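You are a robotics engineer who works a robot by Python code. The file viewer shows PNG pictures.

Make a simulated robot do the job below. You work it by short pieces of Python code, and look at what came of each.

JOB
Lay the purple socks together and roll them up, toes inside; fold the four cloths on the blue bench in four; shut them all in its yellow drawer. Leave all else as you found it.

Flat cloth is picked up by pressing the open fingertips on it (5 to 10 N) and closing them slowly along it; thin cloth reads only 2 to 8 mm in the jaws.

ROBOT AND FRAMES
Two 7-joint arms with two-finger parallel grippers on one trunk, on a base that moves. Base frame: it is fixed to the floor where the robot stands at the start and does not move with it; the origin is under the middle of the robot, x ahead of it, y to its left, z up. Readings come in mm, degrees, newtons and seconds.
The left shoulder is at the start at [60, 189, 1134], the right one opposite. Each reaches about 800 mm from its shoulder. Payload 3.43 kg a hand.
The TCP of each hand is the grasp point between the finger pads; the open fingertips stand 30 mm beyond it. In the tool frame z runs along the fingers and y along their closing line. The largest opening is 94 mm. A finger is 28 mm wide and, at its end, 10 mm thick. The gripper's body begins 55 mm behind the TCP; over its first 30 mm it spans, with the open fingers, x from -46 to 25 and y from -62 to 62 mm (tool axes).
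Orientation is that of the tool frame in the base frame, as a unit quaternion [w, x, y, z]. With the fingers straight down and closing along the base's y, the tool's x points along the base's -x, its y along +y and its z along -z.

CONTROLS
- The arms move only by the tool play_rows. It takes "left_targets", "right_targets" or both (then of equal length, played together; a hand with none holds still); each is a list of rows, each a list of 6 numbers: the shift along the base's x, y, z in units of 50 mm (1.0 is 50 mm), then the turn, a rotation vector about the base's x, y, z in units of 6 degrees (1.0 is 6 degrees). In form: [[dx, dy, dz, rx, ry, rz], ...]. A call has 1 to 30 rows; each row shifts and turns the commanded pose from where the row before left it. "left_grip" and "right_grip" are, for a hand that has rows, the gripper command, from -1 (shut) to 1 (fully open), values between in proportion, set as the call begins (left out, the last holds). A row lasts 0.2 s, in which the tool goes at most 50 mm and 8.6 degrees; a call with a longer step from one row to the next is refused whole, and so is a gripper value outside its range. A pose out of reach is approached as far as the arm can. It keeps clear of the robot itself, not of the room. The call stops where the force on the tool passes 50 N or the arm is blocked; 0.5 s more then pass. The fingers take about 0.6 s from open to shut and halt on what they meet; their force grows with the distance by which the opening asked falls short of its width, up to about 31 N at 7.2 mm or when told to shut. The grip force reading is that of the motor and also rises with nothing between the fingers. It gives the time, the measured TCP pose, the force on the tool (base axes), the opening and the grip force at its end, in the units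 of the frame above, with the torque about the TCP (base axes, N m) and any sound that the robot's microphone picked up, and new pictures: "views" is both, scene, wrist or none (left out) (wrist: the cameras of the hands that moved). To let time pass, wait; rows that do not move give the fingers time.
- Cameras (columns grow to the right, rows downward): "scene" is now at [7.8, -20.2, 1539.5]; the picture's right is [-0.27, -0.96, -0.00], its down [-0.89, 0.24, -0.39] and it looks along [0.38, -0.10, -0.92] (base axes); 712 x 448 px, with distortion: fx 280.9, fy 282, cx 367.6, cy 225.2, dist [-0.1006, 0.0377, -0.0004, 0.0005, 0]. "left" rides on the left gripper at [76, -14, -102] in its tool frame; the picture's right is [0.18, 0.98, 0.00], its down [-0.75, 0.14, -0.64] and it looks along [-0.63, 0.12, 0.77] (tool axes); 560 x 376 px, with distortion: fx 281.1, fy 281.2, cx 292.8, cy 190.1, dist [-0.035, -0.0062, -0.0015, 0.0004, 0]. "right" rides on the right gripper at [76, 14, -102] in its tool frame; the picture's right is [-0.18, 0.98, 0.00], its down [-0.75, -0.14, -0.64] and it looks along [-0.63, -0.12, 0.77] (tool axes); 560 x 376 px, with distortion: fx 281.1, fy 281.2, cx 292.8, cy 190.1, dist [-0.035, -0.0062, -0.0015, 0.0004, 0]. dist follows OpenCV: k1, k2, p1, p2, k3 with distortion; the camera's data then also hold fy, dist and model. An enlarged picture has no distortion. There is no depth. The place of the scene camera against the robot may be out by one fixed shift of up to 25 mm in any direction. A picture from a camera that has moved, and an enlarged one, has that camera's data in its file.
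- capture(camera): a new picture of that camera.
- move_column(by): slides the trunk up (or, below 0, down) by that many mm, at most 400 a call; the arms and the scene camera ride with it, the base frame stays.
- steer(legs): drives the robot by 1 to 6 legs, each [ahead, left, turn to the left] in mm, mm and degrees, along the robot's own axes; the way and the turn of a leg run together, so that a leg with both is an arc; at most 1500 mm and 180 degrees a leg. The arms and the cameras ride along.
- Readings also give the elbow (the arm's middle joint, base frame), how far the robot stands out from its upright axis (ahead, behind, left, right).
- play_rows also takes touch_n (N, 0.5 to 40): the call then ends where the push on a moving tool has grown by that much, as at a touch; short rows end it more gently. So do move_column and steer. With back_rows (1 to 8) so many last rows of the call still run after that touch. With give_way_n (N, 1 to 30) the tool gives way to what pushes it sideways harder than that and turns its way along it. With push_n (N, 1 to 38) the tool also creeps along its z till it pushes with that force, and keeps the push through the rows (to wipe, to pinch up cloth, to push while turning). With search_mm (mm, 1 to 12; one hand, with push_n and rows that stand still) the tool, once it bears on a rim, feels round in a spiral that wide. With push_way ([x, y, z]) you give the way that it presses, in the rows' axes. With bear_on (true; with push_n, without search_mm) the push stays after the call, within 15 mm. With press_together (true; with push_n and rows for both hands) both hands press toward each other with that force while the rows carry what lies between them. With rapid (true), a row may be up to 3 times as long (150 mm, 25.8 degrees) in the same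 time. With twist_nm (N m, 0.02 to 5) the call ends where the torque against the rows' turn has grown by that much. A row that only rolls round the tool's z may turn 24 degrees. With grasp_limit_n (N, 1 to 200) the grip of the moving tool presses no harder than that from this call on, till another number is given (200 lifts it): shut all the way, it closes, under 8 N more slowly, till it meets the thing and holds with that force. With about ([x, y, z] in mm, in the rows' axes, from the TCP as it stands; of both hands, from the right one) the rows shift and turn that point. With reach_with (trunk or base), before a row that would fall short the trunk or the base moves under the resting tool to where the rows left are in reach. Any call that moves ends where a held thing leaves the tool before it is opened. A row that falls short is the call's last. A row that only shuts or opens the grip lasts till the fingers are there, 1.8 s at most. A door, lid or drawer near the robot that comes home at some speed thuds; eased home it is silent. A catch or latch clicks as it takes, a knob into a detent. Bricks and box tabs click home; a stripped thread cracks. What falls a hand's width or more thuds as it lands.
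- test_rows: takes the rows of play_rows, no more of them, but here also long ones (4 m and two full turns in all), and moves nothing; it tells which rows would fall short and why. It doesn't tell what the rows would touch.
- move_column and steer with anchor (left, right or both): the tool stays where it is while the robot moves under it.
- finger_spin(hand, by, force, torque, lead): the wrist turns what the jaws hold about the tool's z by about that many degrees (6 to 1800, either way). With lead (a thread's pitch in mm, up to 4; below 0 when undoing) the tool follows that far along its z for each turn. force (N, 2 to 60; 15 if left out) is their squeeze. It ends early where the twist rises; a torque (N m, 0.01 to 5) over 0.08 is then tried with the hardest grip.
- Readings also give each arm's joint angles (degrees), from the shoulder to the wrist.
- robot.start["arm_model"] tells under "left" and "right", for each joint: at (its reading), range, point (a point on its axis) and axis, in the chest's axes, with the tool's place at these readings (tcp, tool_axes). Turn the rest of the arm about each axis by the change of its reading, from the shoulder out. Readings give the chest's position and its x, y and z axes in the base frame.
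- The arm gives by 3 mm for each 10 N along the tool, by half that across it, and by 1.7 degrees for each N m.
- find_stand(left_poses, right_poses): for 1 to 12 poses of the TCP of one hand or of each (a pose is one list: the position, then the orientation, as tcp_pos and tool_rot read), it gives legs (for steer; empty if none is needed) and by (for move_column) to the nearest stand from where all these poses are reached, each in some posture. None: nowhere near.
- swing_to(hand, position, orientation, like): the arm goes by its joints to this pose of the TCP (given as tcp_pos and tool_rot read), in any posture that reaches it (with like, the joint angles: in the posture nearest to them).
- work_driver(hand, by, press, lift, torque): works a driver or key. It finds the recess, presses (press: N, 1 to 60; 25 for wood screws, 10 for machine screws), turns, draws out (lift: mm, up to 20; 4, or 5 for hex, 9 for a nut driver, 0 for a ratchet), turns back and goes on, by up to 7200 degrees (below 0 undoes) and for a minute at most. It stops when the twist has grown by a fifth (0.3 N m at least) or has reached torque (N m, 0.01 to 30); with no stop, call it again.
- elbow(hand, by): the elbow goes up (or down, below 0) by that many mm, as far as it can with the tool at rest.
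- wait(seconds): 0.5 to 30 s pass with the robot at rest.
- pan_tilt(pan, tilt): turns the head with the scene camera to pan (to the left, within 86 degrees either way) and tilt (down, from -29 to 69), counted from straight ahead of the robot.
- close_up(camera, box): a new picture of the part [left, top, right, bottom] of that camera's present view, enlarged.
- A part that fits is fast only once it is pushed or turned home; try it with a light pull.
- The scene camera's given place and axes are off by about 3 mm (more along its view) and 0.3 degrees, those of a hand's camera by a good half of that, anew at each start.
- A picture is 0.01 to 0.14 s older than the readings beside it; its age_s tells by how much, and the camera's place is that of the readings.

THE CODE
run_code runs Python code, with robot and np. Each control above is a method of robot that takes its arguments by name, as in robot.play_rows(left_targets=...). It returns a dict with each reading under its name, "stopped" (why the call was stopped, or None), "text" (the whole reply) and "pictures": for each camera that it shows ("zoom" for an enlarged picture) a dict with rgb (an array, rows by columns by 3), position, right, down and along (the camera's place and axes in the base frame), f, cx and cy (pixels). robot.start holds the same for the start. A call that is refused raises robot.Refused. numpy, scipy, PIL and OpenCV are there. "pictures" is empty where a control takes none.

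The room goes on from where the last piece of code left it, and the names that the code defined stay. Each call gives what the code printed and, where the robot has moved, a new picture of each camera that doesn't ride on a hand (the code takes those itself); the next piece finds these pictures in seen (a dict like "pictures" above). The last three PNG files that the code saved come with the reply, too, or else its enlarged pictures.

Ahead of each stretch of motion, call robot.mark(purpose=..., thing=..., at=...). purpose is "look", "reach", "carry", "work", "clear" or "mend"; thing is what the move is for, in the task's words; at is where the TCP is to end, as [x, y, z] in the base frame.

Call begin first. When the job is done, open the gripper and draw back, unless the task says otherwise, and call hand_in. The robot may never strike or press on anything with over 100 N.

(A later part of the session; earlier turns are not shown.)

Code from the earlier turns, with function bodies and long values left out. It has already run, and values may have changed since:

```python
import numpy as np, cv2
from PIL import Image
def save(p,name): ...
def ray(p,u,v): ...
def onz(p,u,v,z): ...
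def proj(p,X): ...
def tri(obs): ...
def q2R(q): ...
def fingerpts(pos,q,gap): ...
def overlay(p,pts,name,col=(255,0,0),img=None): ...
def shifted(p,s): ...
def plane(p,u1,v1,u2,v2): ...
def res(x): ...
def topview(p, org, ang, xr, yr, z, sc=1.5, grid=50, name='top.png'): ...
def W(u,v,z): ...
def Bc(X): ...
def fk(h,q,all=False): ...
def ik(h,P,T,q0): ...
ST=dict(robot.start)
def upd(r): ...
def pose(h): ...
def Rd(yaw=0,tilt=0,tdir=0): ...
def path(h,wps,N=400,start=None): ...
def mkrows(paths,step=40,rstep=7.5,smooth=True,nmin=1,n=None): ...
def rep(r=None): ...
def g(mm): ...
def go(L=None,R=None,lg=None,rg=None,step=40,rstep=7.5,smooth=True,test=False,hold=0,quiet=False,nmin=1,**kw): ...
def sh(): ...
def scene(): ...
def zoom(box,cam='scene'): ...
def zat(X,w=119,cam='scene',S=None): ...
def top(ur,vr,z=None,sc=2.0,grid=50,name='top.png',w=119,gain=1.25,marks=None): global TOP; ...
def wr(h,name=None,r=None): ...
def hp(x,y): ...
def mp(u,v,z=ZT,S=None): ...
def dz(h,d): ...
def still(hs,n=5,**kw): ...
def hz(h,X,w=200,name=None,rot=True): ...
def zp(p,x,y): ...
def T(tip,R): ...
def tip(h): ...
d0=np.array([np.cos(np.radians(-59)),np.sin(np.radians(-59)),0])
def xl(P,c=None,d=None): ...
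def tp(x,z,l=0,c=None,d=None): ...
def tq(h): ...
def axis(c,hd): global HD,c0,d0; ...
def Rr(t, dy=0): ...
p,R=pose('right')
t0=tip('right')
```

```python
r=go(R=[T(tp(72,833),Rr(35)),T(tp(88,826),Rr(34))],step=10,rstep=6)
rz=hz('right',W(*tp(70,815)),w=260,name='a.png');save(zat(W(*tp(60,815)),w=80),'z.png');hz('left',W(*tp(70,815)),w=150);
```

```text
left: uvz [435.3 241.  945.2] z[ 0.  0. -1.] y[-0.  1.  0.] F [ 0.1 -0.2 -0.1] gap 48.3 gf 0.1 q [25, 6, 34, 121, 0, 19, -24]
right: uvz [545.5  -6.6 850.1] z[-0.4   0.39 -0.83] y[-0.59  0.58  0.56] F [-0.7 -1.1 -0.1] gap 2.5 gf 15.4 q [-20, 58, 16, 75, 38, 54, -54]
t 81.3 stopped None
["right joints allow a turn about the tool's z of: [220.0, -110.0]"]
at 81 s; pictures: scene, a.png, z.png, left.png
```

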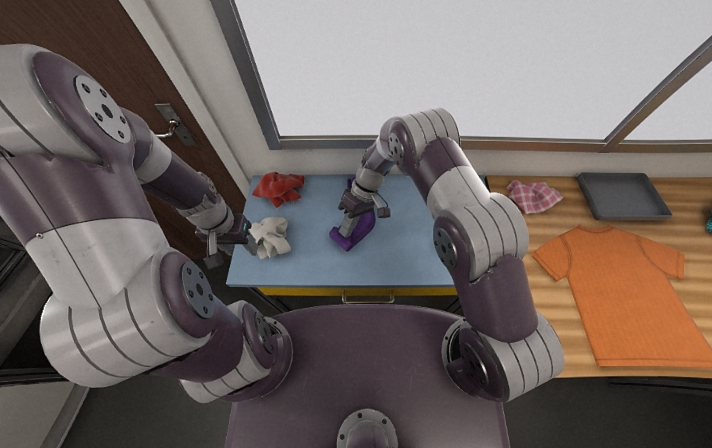

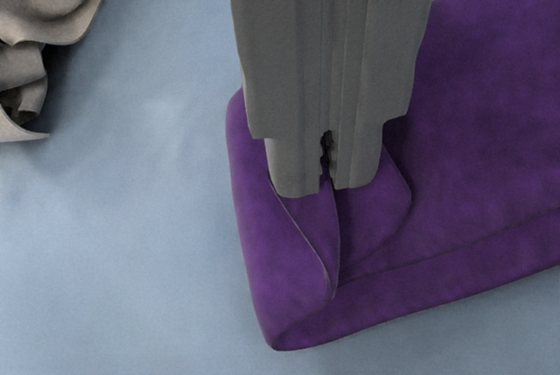

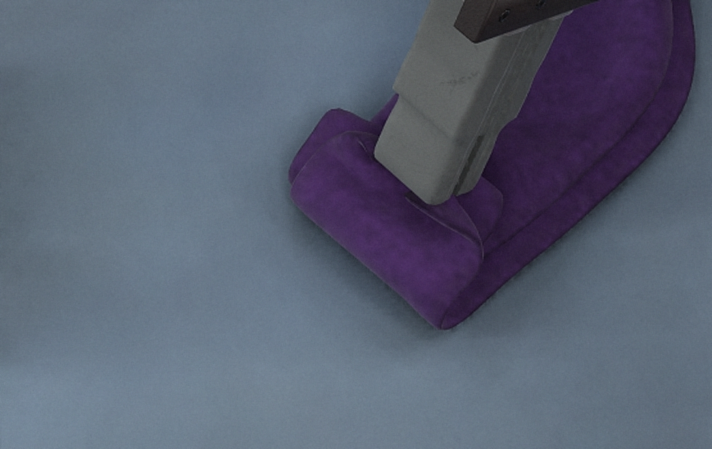

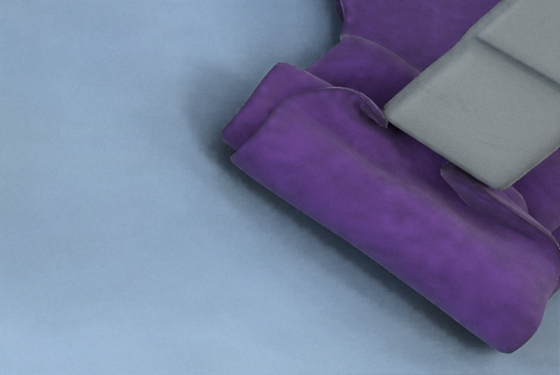

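```python
for nm,xy,z in[('apex near',(272,347),808),('apex far',(228,100),812),('upper front',(410,195),812),('upper rear near',(335,290),808)]:
    P=Bc(onz(rz,*zp(rz,*xy),z));print(nm,P.round(0),xl(P))
def bright(p,name,k=2.2,rot=False):
    im=Image.fromarray((255*np.clip(p['rgb']/255*k,0,1)**0.9).astype(np.uint8))
    if rot: im=im.rotate(180)
    im.save(name)
bright(zat(W(*tp(85,812,-18)),w=130,cam='right'),'a.png',rot=True)
bright(zat(W(*tp(80,812,-10)),w=50),'z.png')
```

```text
apex near [484.   1. 808.] [ 55.  -37.2]
apex far [536.  56. 812.] [54.  38.6]
upper front [533. -19. 812.] [104.1 -17.3]
upper rear near [504.  -9. 808.] [ 76.2 -30.1]
at 81 s; pictures: a.png, z.png
```

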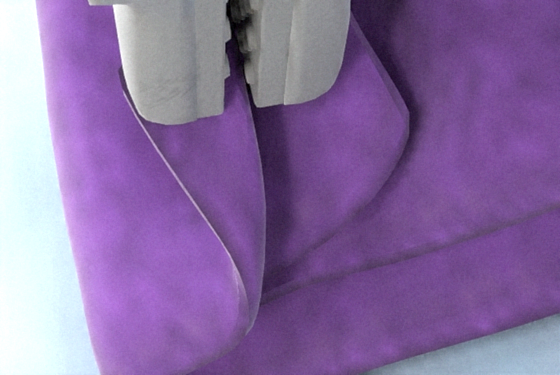

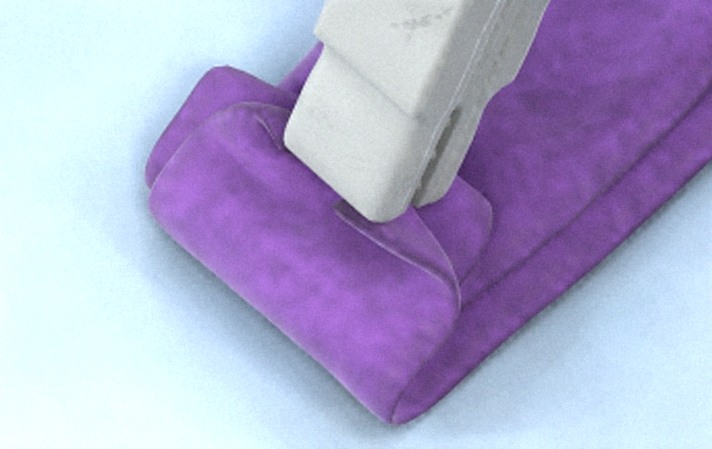

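```python
r=go(R=[T(tp(90,820),Rr(33))],step=8,quiet=True)
r=go(R=[T(tp(92,822),Rr(33))],rg=16,hold=3,quiet=True)
hz('right',W(*tp(80,815)),w=260,name='a.png')
r=go(R=[T(tp(103,840),Rr(30)),T(tp(88,858),Rr(12)),T(tp(66,856),Rr(-5))],step=22)
rz=zat(W(*tp(85,812)),w=300,cam='right');bright(rz,'b.png',1.7,True);bright(zat(W(*tp(80,812)),w=140,cam='left'),'left.png',1.7,True)
```

```text
left: uvz [435.  241.1 945.2] z[ 0.  0. -1.] y[-0.  1.  0.] F [-0.1  0.2  0. ] gap 48.3 gf 0.1 q [24, 6, 34, 121, 0, 20, -24]
right: uvz [515.4  22.8 885.8] z[ 0.06 -0.06 -1.  ] y[-0.72  0.69 -0.08] F [ 0.2  0.1 -0.3] gap 16.3 gf 0.0 q [-42, 41, 18, 92, -10, 29, 4]
t 84.4 stopped None
["right joints allow a turn about the tool's z of: [170.0, -170.0]"]
at 84 s; pictures: scene, a.png, b.png, left.png
```

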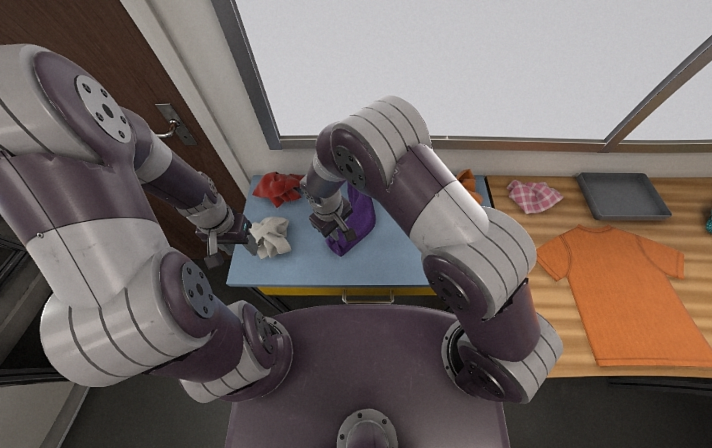

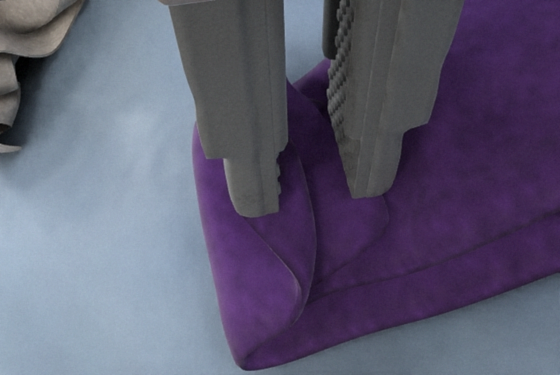

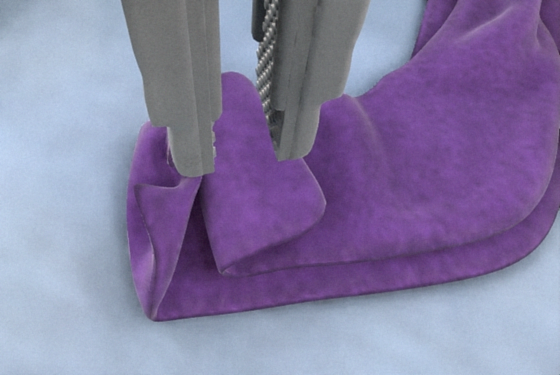

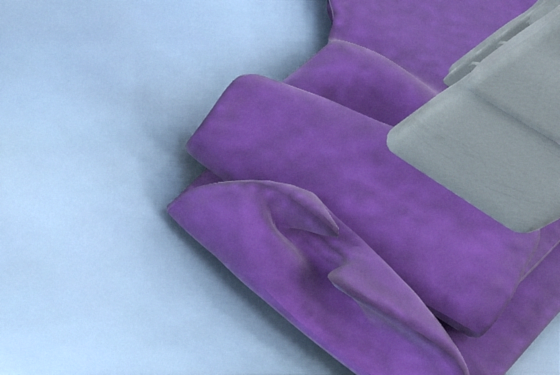

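```python
for nm,xy,z in[('lo base near',(153,320),803),('up rear near',(222,273),808),('up rear far',(228,73),811),('up front near',(325,205),811),('lo edge',(520,272),803),('up inner',(358,97),808)]:
    P=Bc(onz(rz,*zp(rz,*xy),z));print(nm,P.round(0),xl(P))
lz=zat(W(*tp(80,812)),w=140,cam='left')
X,e=tri([(rz,*zp(rz,136,184)),(lz,*zp(lz,329,274))]);print('near spike',Bc(X).round(0),xl(Bc(X)),e)
X,e=tri([(rz,*zp(rz,222,273)),(lz,*zp(lz,478,334))]);print('up rear near',Bc(X).round(0),xl(Bc(X)),e)
X,e=tri([(rz,*zp(rz,358,97)),(lz,*zp(lz,330,40))]);print('inner',Bc(X).round(0),xl(Bc(X)),e)
for nm,xy,z in[('lo base far',(168,208),803),('up rear far',(187,146),808),('up front far',(243,75),810)]:
    P=Bc(onz(lz,*zp(lz,*xy),z));print(nm,P.round(0),xl(P))
top((420,780),(-120,150),sc=2.6,gain=1.6);
```

```text
lo base near [471.  14. 803.] [ 36.5 -36.7]
up rear near [494.   4. 808.] [ 60.4 -27.4]
up rear far [562.  51. 811.] [76.4 52.7]
up front near [535. -12. 811.] [101.2 -10.9]
lo edge [561. -81. 803.] [167.6 -42.5]
up inner [589.  -0. 808.] [131.6  35.2]
near spike [494.  42. 823.] [33.5 -0.8] [2.2, 2.2]
up rear near [491.   3. 811.] [ 58.8 -30.3] [2.4, 2.4]
inner [586.  -0. 806.] [129.3  32.6] [4.1, 4.1]
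lo base far [515.  62. 803.] [35.2 27.8]
up rear far [532.  55. 808.] [52.3 35.1]
up front far [558.  34. 810.] [85.4 38.5]
at 84 s; pictures: top.png
```

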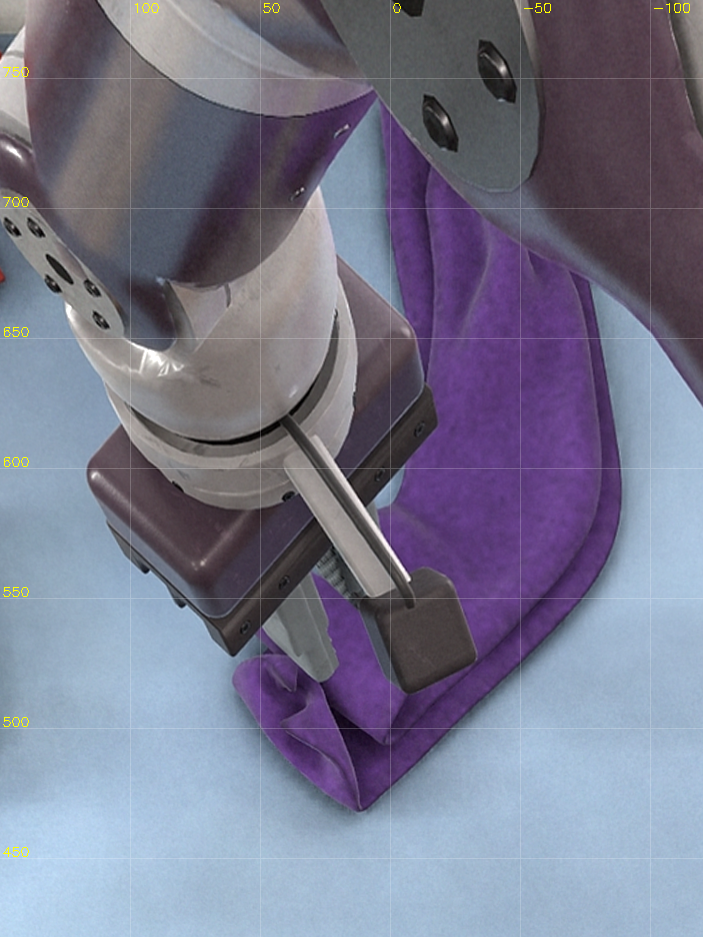

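```python
robot.mark(purpose='mend',thing='purple socks',at=T(tp(37,812,-4),Rr(0))[0].tolist())
r=go(R=[T(tp(40,838,-4),Rr(0)),T(tp(37,812,-4),Rr(0))],rg=24,step=16,quiet=True)
bright(zat(W(*tp(55,812)),w=240,cam='right'),'a.png',1.6,True)
r=still(['right'],4,rg=0,grasp_limit_n=15)
bright(zat(W(*tp(55,812)),w=240,cam='right'),'b.png',1.6,True)
```

```text
left: uvz [435.3 241.1 945.1] z[ 0.  0. -1.] y[-0.  1.  0.] F [-0.2  0.2  0. ] gap 48.3 gf 0.0 q [24, 6, 34, 121, 0, 19, -24]
right: uvz [494.   36.4 842.2] z[-0.01 -0.01 -1.  ] y[-0.72  0.69 -0.  ] F [ 0.1 -0.2  0.1] gap 3.2 gf 16.1 q [-43, 46, 19, 90, 0, 25, -3]
t 87.6 stopped None
["right joints allow a turn about the tool's z of: [170.0, -170.0]"]
at 88 s; pictures: scene, a.png, b.png
```

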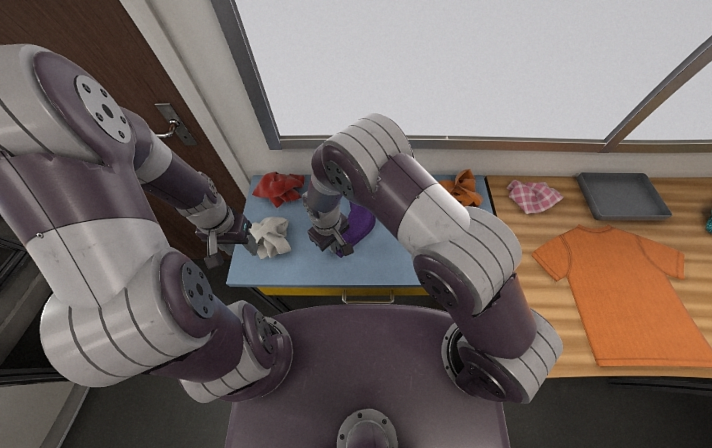

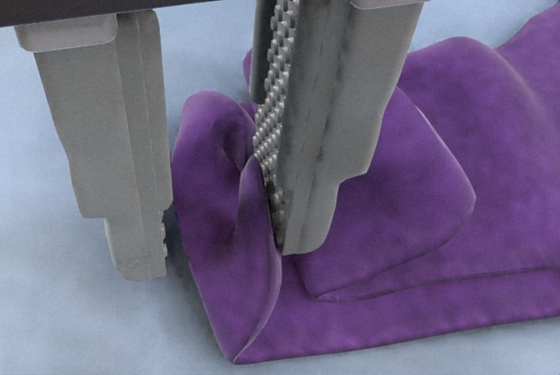

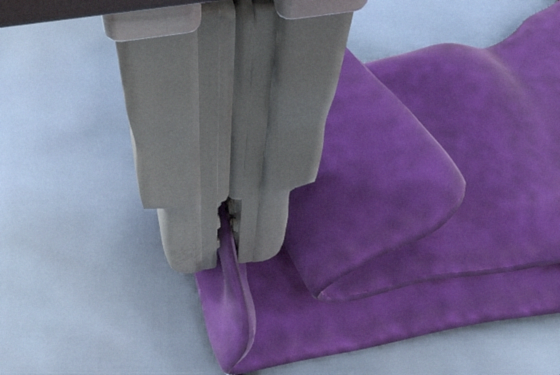

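```python
robot.mark(purpose='work',thing='purple socks',at=T(tp(116,820),Rr(30))[0].tolist())
r=go(R=[T(tp(42,826,-4),Rr(8)),T(tp(66,840,-2),Rr(22)),T(tp(96,836,2),Rr(29,3)),T(tp(118,822,5),Rr(28,5))],step=14,rstep=6)
rz=zat(W(*tp(100,815)),w=260,cam='right');bright(rz,'a.png',1.6,True);bright(zat(W(*tp(100,812)),w=140,cam='left'),'left.png',1.7,True);bright(zat(W(*tp(100,812)),w=70),'z.png',2)
```

```text
left: uvz [435.4 241.1 945.1] z[ 0.  0. -1.] y[-0.  1.  0.] F [-0.1 -0.   0. ] gap 48.3 gf 0.0 q [25, 6, 34, 121, 0, 19, -24]
right: uvz [569.4 -21.  847.8] z[-0.37  0.3  -0.88] y[-0.68  0.56  0.47] F [-0.3 -0.6  0.5] gap 3.0 gf 15.4 q [-20, 59, 15, 71, 30, 54, -53]
t 89.7 stopped None
["right joints allow a turn about the tool's z of: [220.0, -120.0]"]
at 90 s; pictures: scene, a.png, left.png, z.png
```

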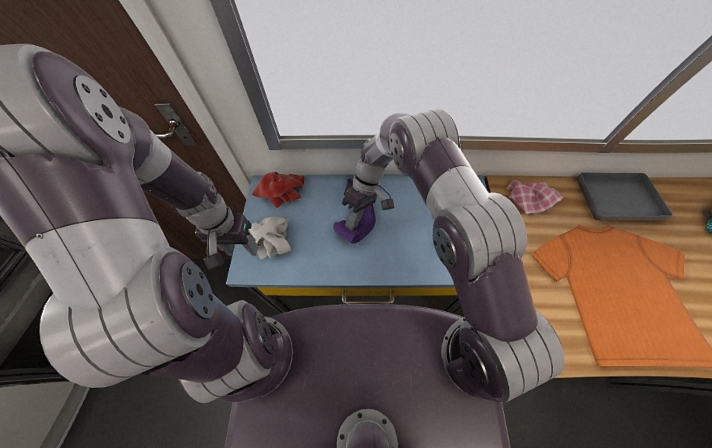

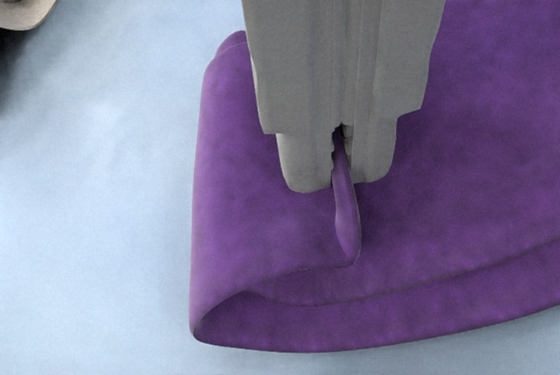

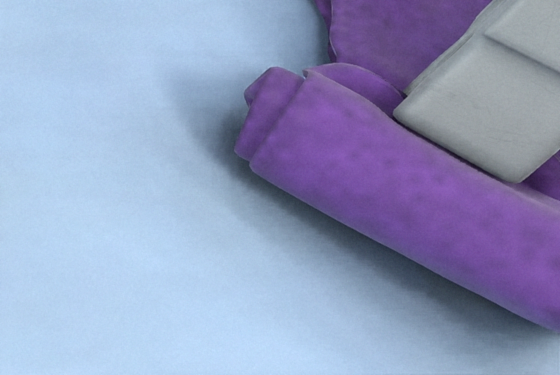

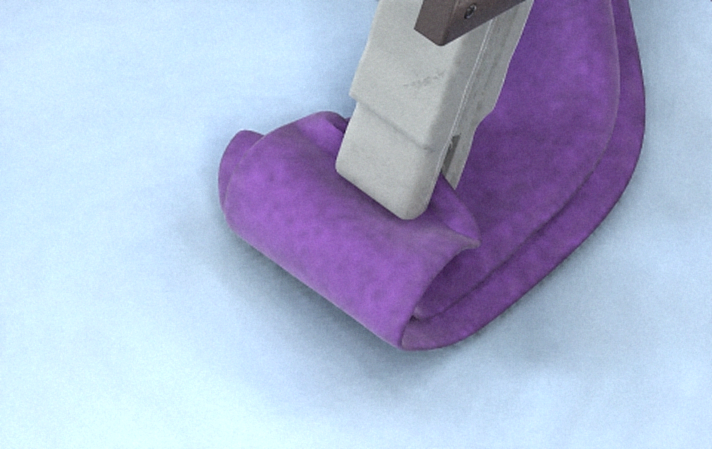

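```python
r=go(R=[T(tp(130,817,7),Rr(25,7))],step=8,quiet=True)
r=go(R=[T(tp(134,818,7),Rr(25,7))],rg=16,hold=3,quiet=True)
bright(zat(W(*tp(110,815)),w=260,cam='right'),'a.png',1.6,True)
r=go(R=[T(tp(142,840,8),Rr(22,7)),T(tp(125,860,5),Rr(10,7)),T(tp(96,858,0),Rr(0,7))],step=22)
rz=zat(W(*tp(110,812)),w=300,cam='right');bright(rz,'b.png',1.7,True);lz=zat(W(*tp(100,812)),w=140,cam='left');bright(lz,'left.png',1.7,True)
```

```text
left: uvz [435.  241.3 945.1] z[ 0.  0. -1.] y[-0.  1.  0.] F [-0.6 -0.1 -0.1] gap 48.3 gf 0.0 q [24, 6, 34, 121, 0, 20, -24]
right: uvz [ 5.389e+02 -3.000e-01  8.877e+02] z[ 0.01 -0.01 -1.  ] y[-0.8   0.6  -0.01] F [ 0.2 -0.   0.2] gap 16.1 gf 0.0 q [-36, 40, 20, 89, -1, 31, -17]
t 92.9 stopped None
["right joints allow a turn about the tool's z of: [190.0, -150.0]"]
at 93 s; pictures: scene, a.png, b.png, left.png
```

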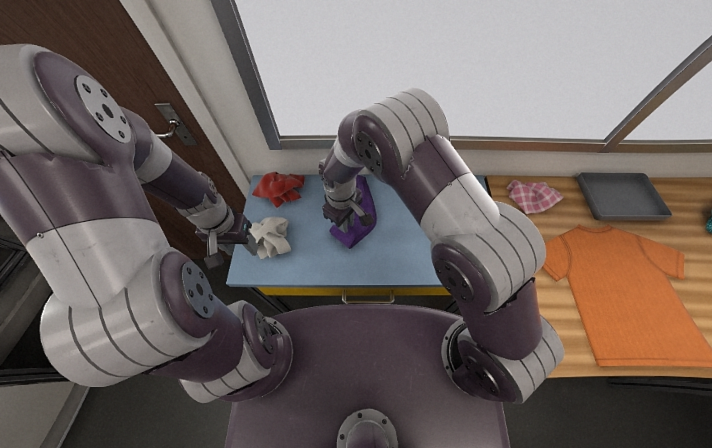

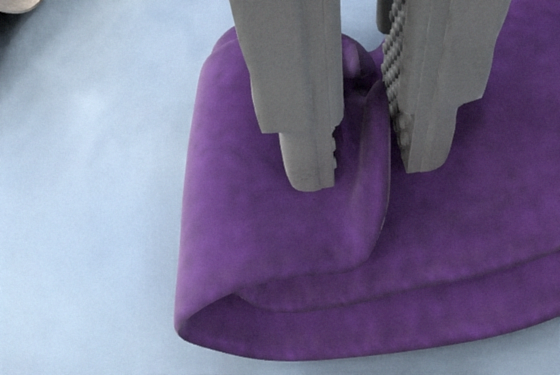

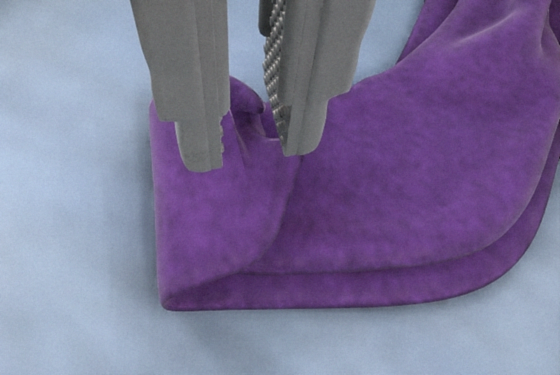

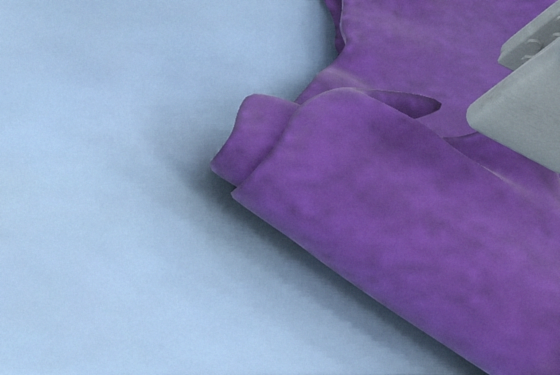

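```python
for nm,xy,z in[('apex near',(163,305),807),('apex far',(152,105),815),('flap front near',(268,255),812),('flap front',(295,160),812),('spike far',(262,108),812),('lo edge',(420,303),803),('inner',(370,82),806)]:
    P=Bc(onz(rz,*zp(rz,*xy),z));print(nm,P.round(0),xl(P))
for nm,xy,z in[('lo apex far',(233,193),808),('core rear far',(212,167),811),('core front far',(250,96),813),('spike',(440,105),812),('apex',(490,375),808)]:
    P=Bc(onz(lz,*zp(lz,*xy),z));print(nm,P.round(0),xl(P))
X,e=tri([(rz,*zp(rz,262,108)),(lz,*zp(lz,440,105))]);print('spike',Bc(X).round(0),xl(Bc(X)),e)
top((450,780),(-120,120),sc=2.8,gain=1.8);
bright(zat(W(*tp(85,812,-25)),w=130,cam='right'),'a.png',2.2,True)
```

```text
apex near [494.  -9. 807.] [ 68.7 -37.3]
apex far [539.  47. 815.] [63.  34.3]
flap front near [527. -25. 812.] [104.  -25.4]
flap front [561. -10. 812.] [117.8   8.3]
spike far [570.  14. 812.] [107.4  32. ]
lo edge [552. -71. 803.] [153.9 -41.3]
inner [615. -10. 806.] [156.7  46. ]
lo apex far [533.  43. 808.] [61.1 27.4]
core rear far [538.  49. 811.] [61.1 35.1]
core front far [564.  33. 813.] [90.6 41.4]
spike [571. -20. 812.] [132.6   8.7]
apex [491.  -2. 808.] [ 62.5 -33.9]
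spike [554.   4. 836.] [103.5  13.9] [3.3, 3.3]
at 93 s; pictures: top.png, a.png
```

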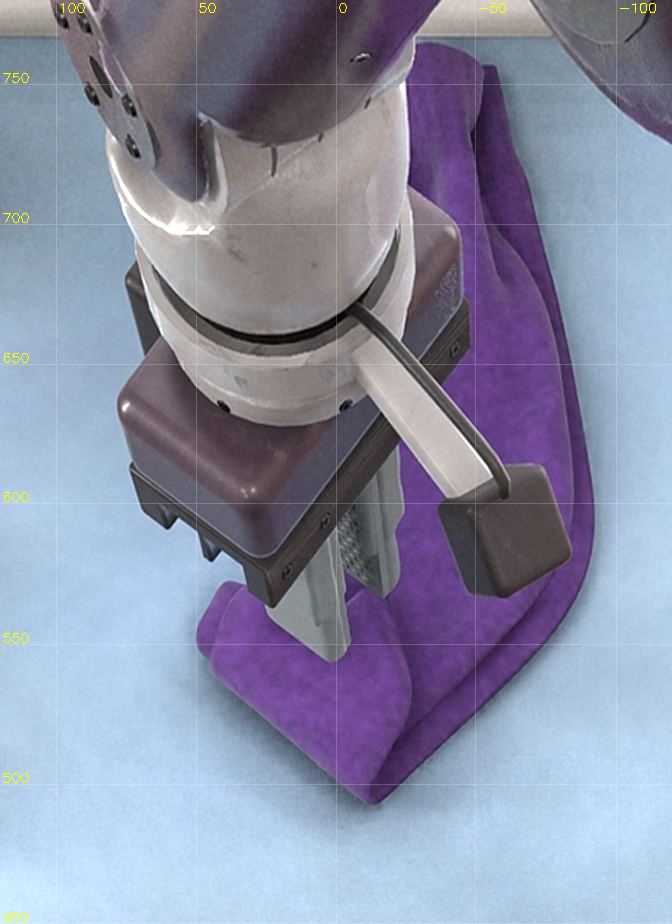

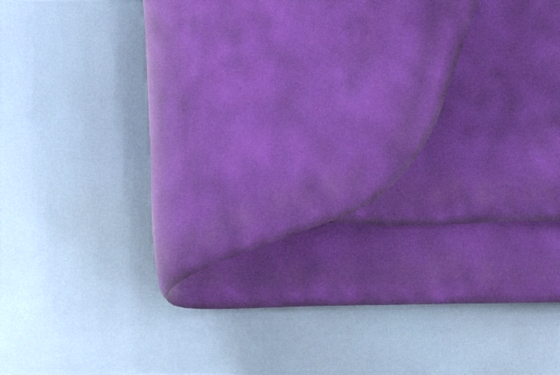

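```python
robot.mark(purpose='work',thing='purple socks',at=T(tp(72,808,0),Rr(-14))[0].tolist())
r=go(R=[T(tp(72,835,0),Rr(-12)),T(tp(72,820,0),Rr(-14))],rg=30,step=20,quiet=True)
r=go(R=[T(tp(73,802,0),Rr(-14))],step=5,touch_n=2.5,quiet=True)
r=still(['right'],2,push_n=4,quiet=True);tq('right');print(tip('right'),xl(tip('right')))
bright(zat(W(*tp(85,812)),w=240,cam='right'),'a.png',1.6,True)
r=still(['right'],5,rg=0,grasp_limit_n=15,push_n=4);tq('right');print(tip('right'))
bright(zat(W(*tp(85,812)),w=240,cam='right'),'b.png',1.6,True)
```

```text
right tool F [-0.2 -0.3 -2. ] T [ 0.072  0.011 -0.003] load at y -36.0
[521.77011105  15.86477072 810.28680262] [72.1 -0.1]
left: uvz [435.  241.1 945.2] z[ 0.  0. -1.] y[-0.  1.  0.] F [-0.3 -0.2  0. ] gap 48.3 gf 0.0 q [24, 6, 34, 121, 0, 19, -24]
right: uvz [517.2  21.  840.6] z[ 0.18 -0.17 -0.97] y[-0.7   0.67 -0.24] F [ 1.  -0.4  4.3] gap 6.5 gf 17.0 q [-46, 45, 25, 84, -30, 29, 27]
t 98.4 stopped None
["right joints allow a turn about the tool's z of: [150.0, -200.0]"]
right tool F [-0.4 -2.  -3.9] T [0.006 0.061 0.005] load at y -1.5
[522.44283609  15.87795888 811.50667103]
at 98 s; pictures: scene, a.png, b.png
```

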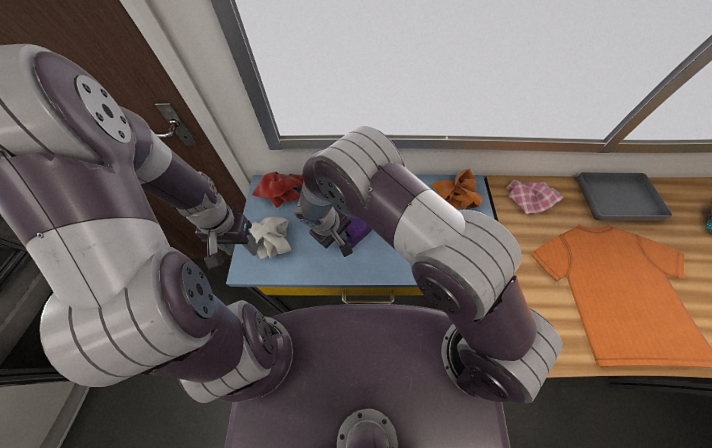

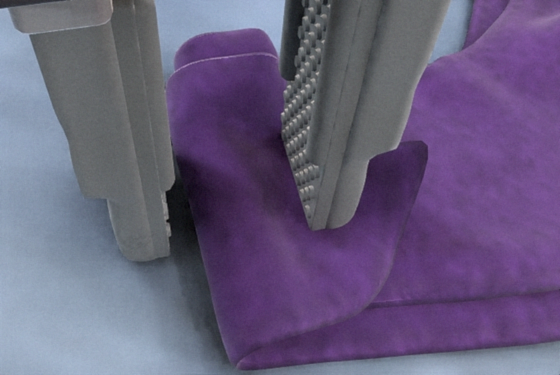

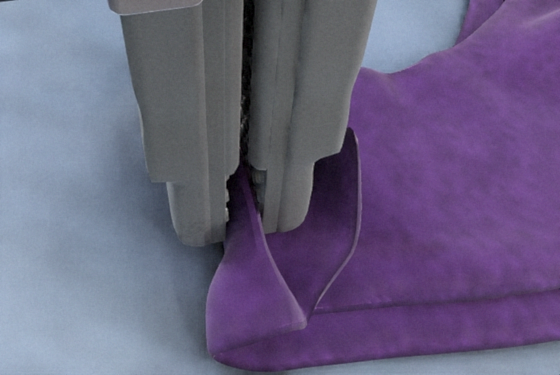

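```python
r=go(R=[T(tp(78,826,0),Rr(-4)),T(tp(100,842,0),Rr(14)),T(tp(122,841,1),Rr(24,2))],step=14,rstep=6)
bright(zat(W(*tp(110,820)),w=260,cam='right'),'a.png',1.6,True);bright(zat(W(*tp(110,815)),w=140,cam='left'),'left.png',1.7,True);bright(zat(W(*tp(110,815)),w=70),'z.png',2)
```

```text
left: uvz [435.2 240.9 945.3] z[ 0.  0. -1.] y[-0.  1.  0.] F [ 0.   0.  -0.2] gap 48.3 gf 0.1 q [25, 6, 34, 121, 0, 19, -24]
right: uvz [567.5 -27.1 866.5] z[-0.31  0.28 -0.91] y[-0.68  0.61  0.41] F [-0.3 -0.9 -0.1] gap 6.1 gf 15.1 q [-21, 52, 17, 76, 29, 50, -49]
t 100.3 stopped None
["right joints allow a turn about the tool's z of: [220.0, -120.0]"]
at 103 s; pictures: scene, a.png, left.png, z.png
```

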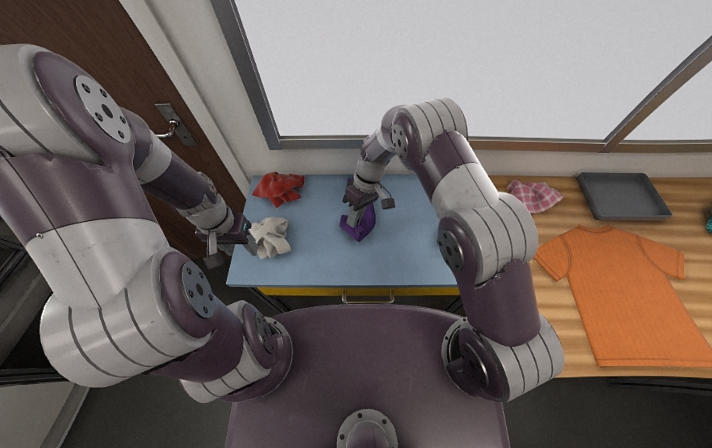

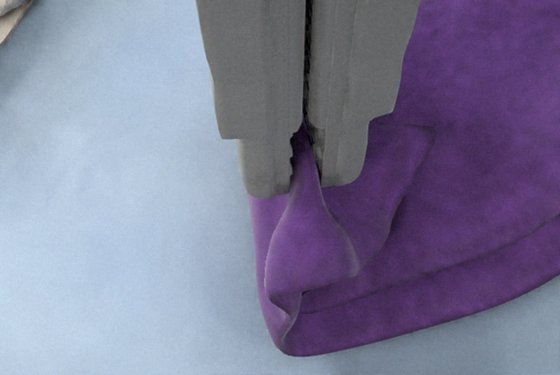

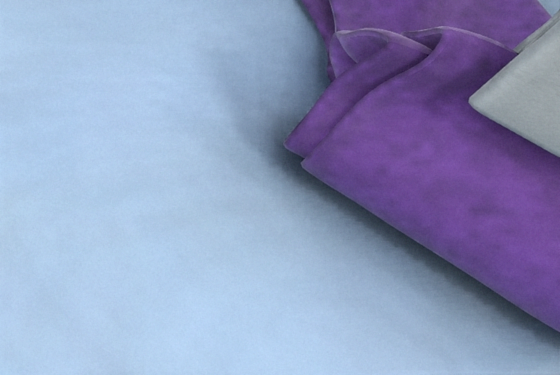

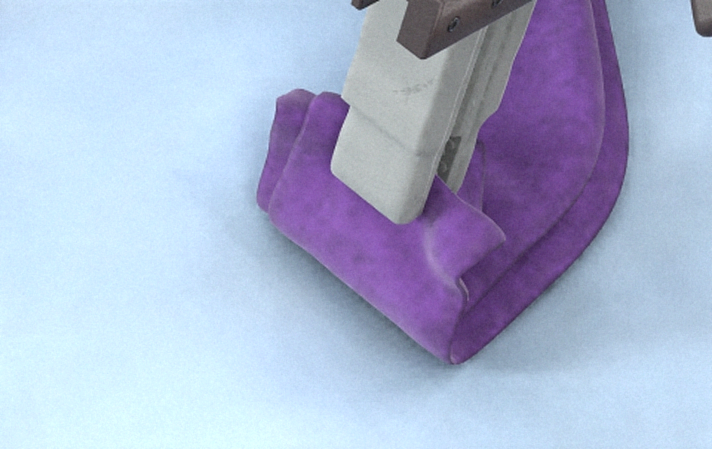

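```python
r=go(R=[T(tp(120,832,1),Rr(29,2)),T(tp(134,826,2),Rr(27,3)),T(tp(152,822,4),Rr(24,4))],step=9,rstep=6)
bright(zat(W(*tp(135,815)),w=260,cam='right'),'a.png',1.6,True);bright(zat(W(*tp(130,815)),w=140,cam='left'),'left.png',1.7,True);bright(zat(W(*tp(130,815)),w=70),'z.png',2)
```

```text
left: uvz [435.1 241.  945.2] z[ 0.  0. -1.] y[-0.  1.  0.] F [-0.2  0.  -0.4] gap 48.3 gf 0.0 q [25, 6, 34, 121, 0, 19, -24]
right: uvz [591.  -44.3 849.8] z[-0.31  0.26 -0.91] y[-0.7   0.59  0.41] F [-0.1 -0.1  0.6] gap 6.1 gf 15.8 q [-18, 58, 15, 70, 26, 53, -50]
t 106.6 stopped None
["right joints allow a turn about the tool's z of: [220.0, -120.0]"]
at 107 s; pictures: scene, a.png, left.png, z.png
```

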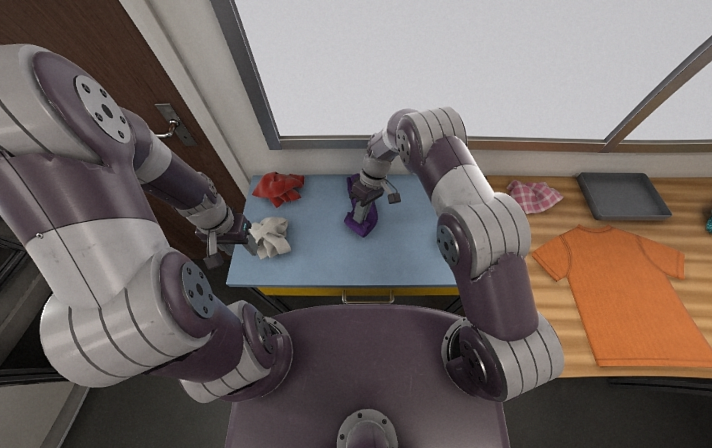

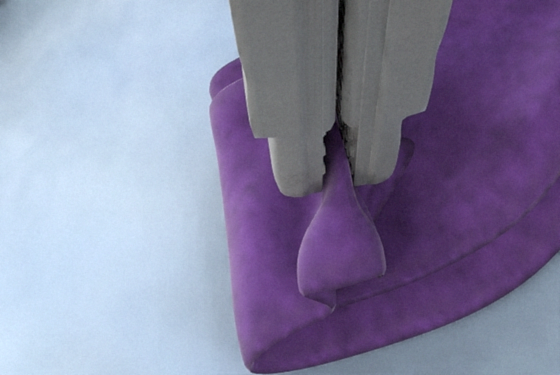

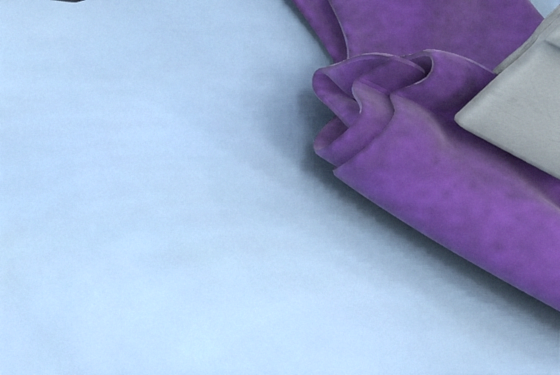

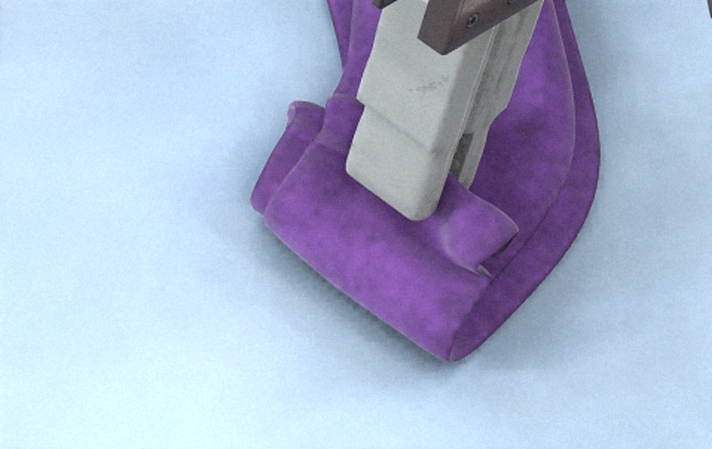

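```python
r=go(R=[T(tp(168,821,9),Rr(20,12))],step=8,rstep=5,quiet=True)
bright(zat(W(*tp(150,815)),w=260,cam='right'),'a.png',1.6,True)
r=go(R=[T(tp(171,822,10),Rr(20,12))],rg=24,hold=3,quiet=True)
r=go(R=[T(tp(178,845,11),Rr(16,12)),T(tp(160,864,6),Rr(5,12)),T(tp(128,858,0),Rr(-8,12))],step=22)
rz=zat(W(*tp(145,812)),w=300,cam='right');bright(rz,'b.png',1.7,True);lz=zat(W(*tp(140,812)),w=140,cam='left');bright(lz,'left.png',1.7,True)
```

```text
left: uvz [435.6 240.9 945.1] z[ 0.  0. -1.] y[-0.  1.  0.] F [-0.2  0.  -0.4] gap 48.3 gf 0.0 q [24, 6, 34, 121, 0, 20, -24]
right: uvz [559.  -20.7 887.7] z[ 0.11 -0.07 -0.99] y[-0.84  0.52 -0.14] F [ 0.4  0.3 -0.1] gap 23.9 gf 0.0 q [-35, 39, 22, 89, -15, 28, -10]
t 110.3 stopped None
["right joints allow a turn about the tool's z of: [180.0, -160.0]"]
at 110 s; pictures: scene, a.png, b.png, left.png
```

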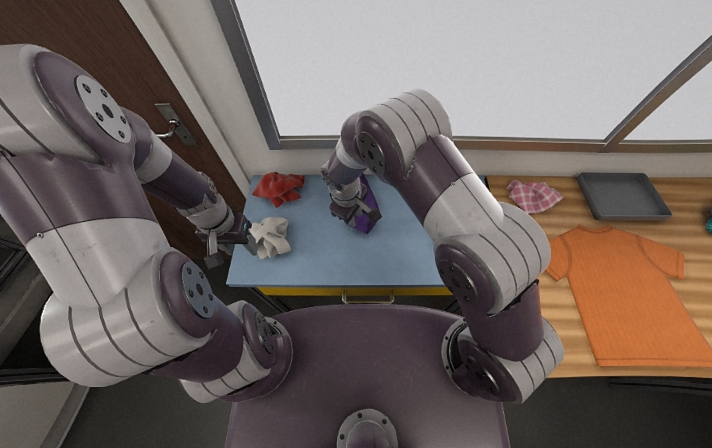

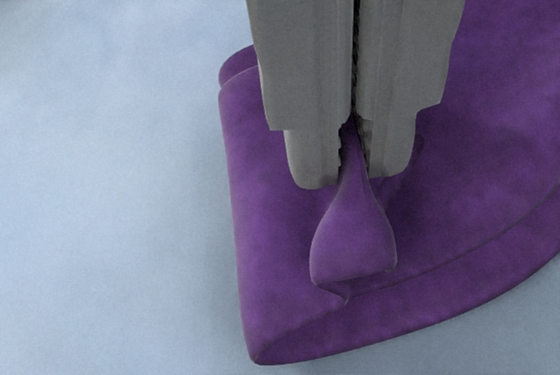

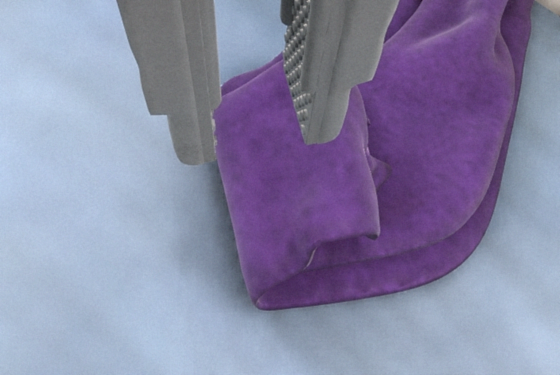

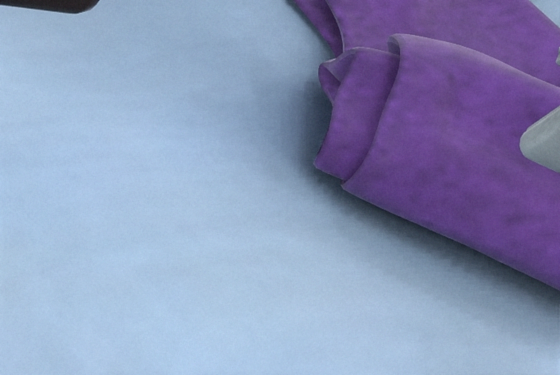

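```python
def meas(p,lst,rot=True):
    for nm,xy,z in lst:
        P=Bc(onz(p,*(zp(p,*xy) if rot else xy),z));print(nm,P.round(0),xl(P))
meas(rz,[('apex near',(258,307),807),('apex mid',(222,170),815),('front near',(379,238),818),('front far',(358,85),820),('toe',(388,170),810),('lo edge',(490,215),803),('lo edge2',(525,50),803)])
meas(lz,[('lo apex far',(342,186),808),('core rear far',(315,163),810),('front far',(395,36),820),('apex',(558,288),808)])
top((480,790),(-140,100),sc=2.8,gain=1.8);
bright(zat(W(*tp(150,815,-20)),w=150,cam='right'),'a.png',2.2,True)
```

```text
apex near [542. -60. 807.] [139.  -40.6]
apex mid [560. -19. 815.] [124.3   1.5]
front near [585. -72. 818.] [178.7 -19.9]
front far [627. -28. 820.] [178.5  41.4]
toe [613. -59. 810.] [189.6   9.4]
lo edge [635. -97. 803.] [231.4  -2.6]
lo edge2 [730. -65. 803.] [277.8  86.1]
lo apex far [566.   5. 808.] [111.5  23.3]
core rear far [572.  12. 810.] [110.9  31.8]
front far [619. -20. 820.] [166.9  41.6]
apex [542. -39. 808.] [124.3 -25.4]
at 110 s; pictures: top.png, a.png
```

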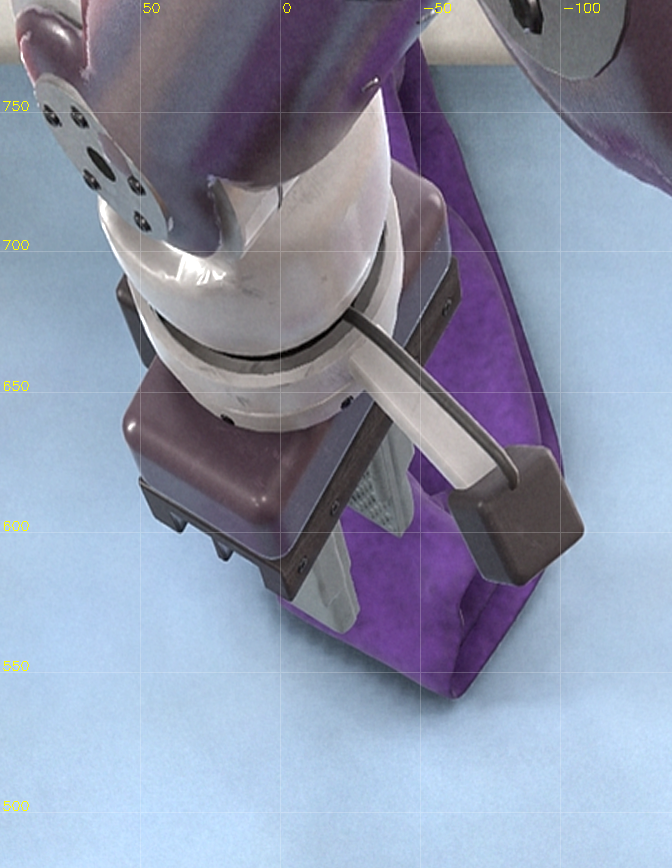

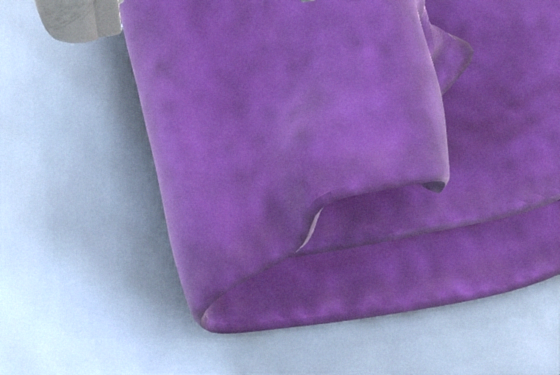

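```python
axis((556,-25),-21)
def pinch_rear(x,t,gap,l=0,zs=828):
    go(R=[T(tp(x,zs+14,l),Rr(t+2)),T(tp(x,zs,l),Rr(t))],rg=gap,step=20,quiet=True)
    r=go(R=[T(tp(x+1,803,l),Rr(t))],step=5,touch_n=2.5,quiet=True)
    r=still(['right'],2,push_n=4,quiet=True);tq('right');print(tip('right'),xl(tip('right')))
    bright(zat(W(*tp(x+15,815,l)),w=240,cam='right'),'a.png',1.6,True)
    r=still(['right'],5,rg=0,grasp_limit_n=15,push_n=4);tq('right');print(tip('right'))
    bright(zat(W(*tp(x+15,815,l)),w=240,cam='right'),'b.png',1.6,True)
robot.mark(purpose='work',thing='purple socks',at=T(tp(7,812,0),Rr(-19))[0].tolist())
pinch_rear(7,-19,32)
```

```text
right tool F [-0.3 -1.4 -4.5] T [0.012 0.047 0.005] load at y -2.6
[563.6897067  -27.59409331 812.46345211] [8.1 0.3]
left: uvz [435.1 241.2 945.1] z[ 0.  0. -1.] y[-0.  1.  0.] F [-0.   0.1 -0.2] gap 48.3 gf 0.0 q [24, 6, 34, 121, 0, 20, -24]
right: uvz [554.9 -24.4 839.5] z[ 0.3  -0.12 -0.95] y[-0.88  0.34 -0.33] F [ 0.6 -0.2  2.7] gap 5.1 gf 16.8 q [-39, 37, 38, 83, -54, 21, 21]
t 116.2 stopped None
["right joints allow a turn about the tool's z of: [180.0, -210.0]"]
right tool F [-0.  -1.5 -2.3] T [ 0.045  0.083 -0.007] load at y -19.1
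[563.9735621  -27.98259427 811.13657189]
at 116 s; pictures: scene, a.png, b.png
```

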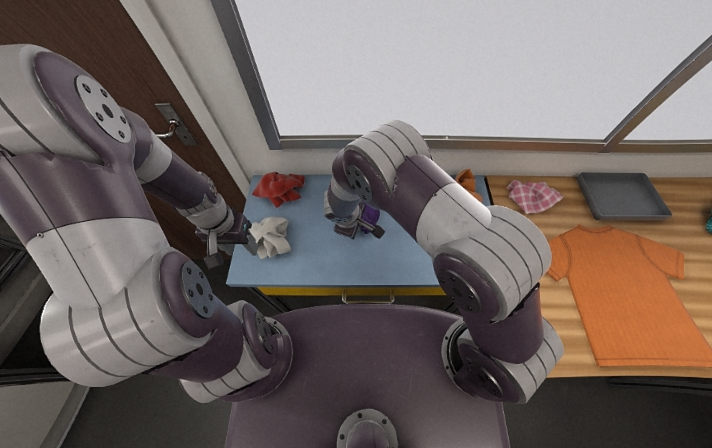

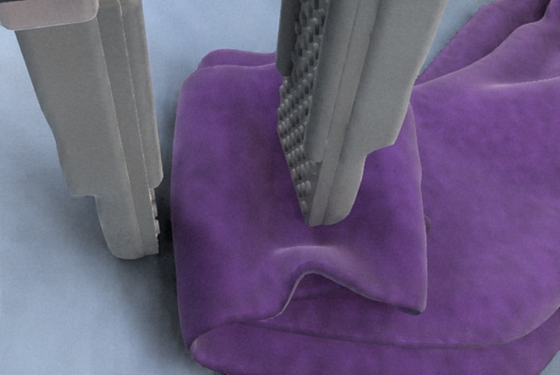

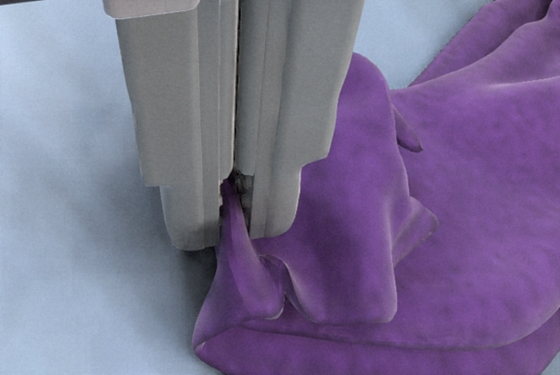

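```python
r=go(R=[T(np.array([545,-20,816]),Rr(-15)),T(np.array([462,30,816]),Rr(-5,-8))],step=25,rstep=5)
top((400,740),(-140,140),sc=2.8,gain=1.8);bright(zat(W(500,10,815),w=330,cam='right'),'a.png',1.6,True);bright(zat(W(490,20,812),w=170,cam='left'),'left.png',1.7,True)
```

```text
left: uvz [435.  241.1 945.2] z[ 0.  0. -1.] y[-0.  1.  0.] F [-0.2  0.  -0.1] gap 48.3 gf 0.1 q [24, 6, 34, 121, 0, 20, -24]
right: uvz [459.8  30.7 844.3] z[ 0.07 -0.04 -1.  ] y[-0.87  0.48 -0.09] F [ 0.1 -0.4  1.2] gap 4.9 gf 16.0 q [-49, 39, 26, 94, -15, 19, 2]
t 117.6 stopped None
["right joints allow a turn about the tool's z of: [170.0, -170.0]"]
at 118 s; pictures: scene, top.png, a.png, left.png
```

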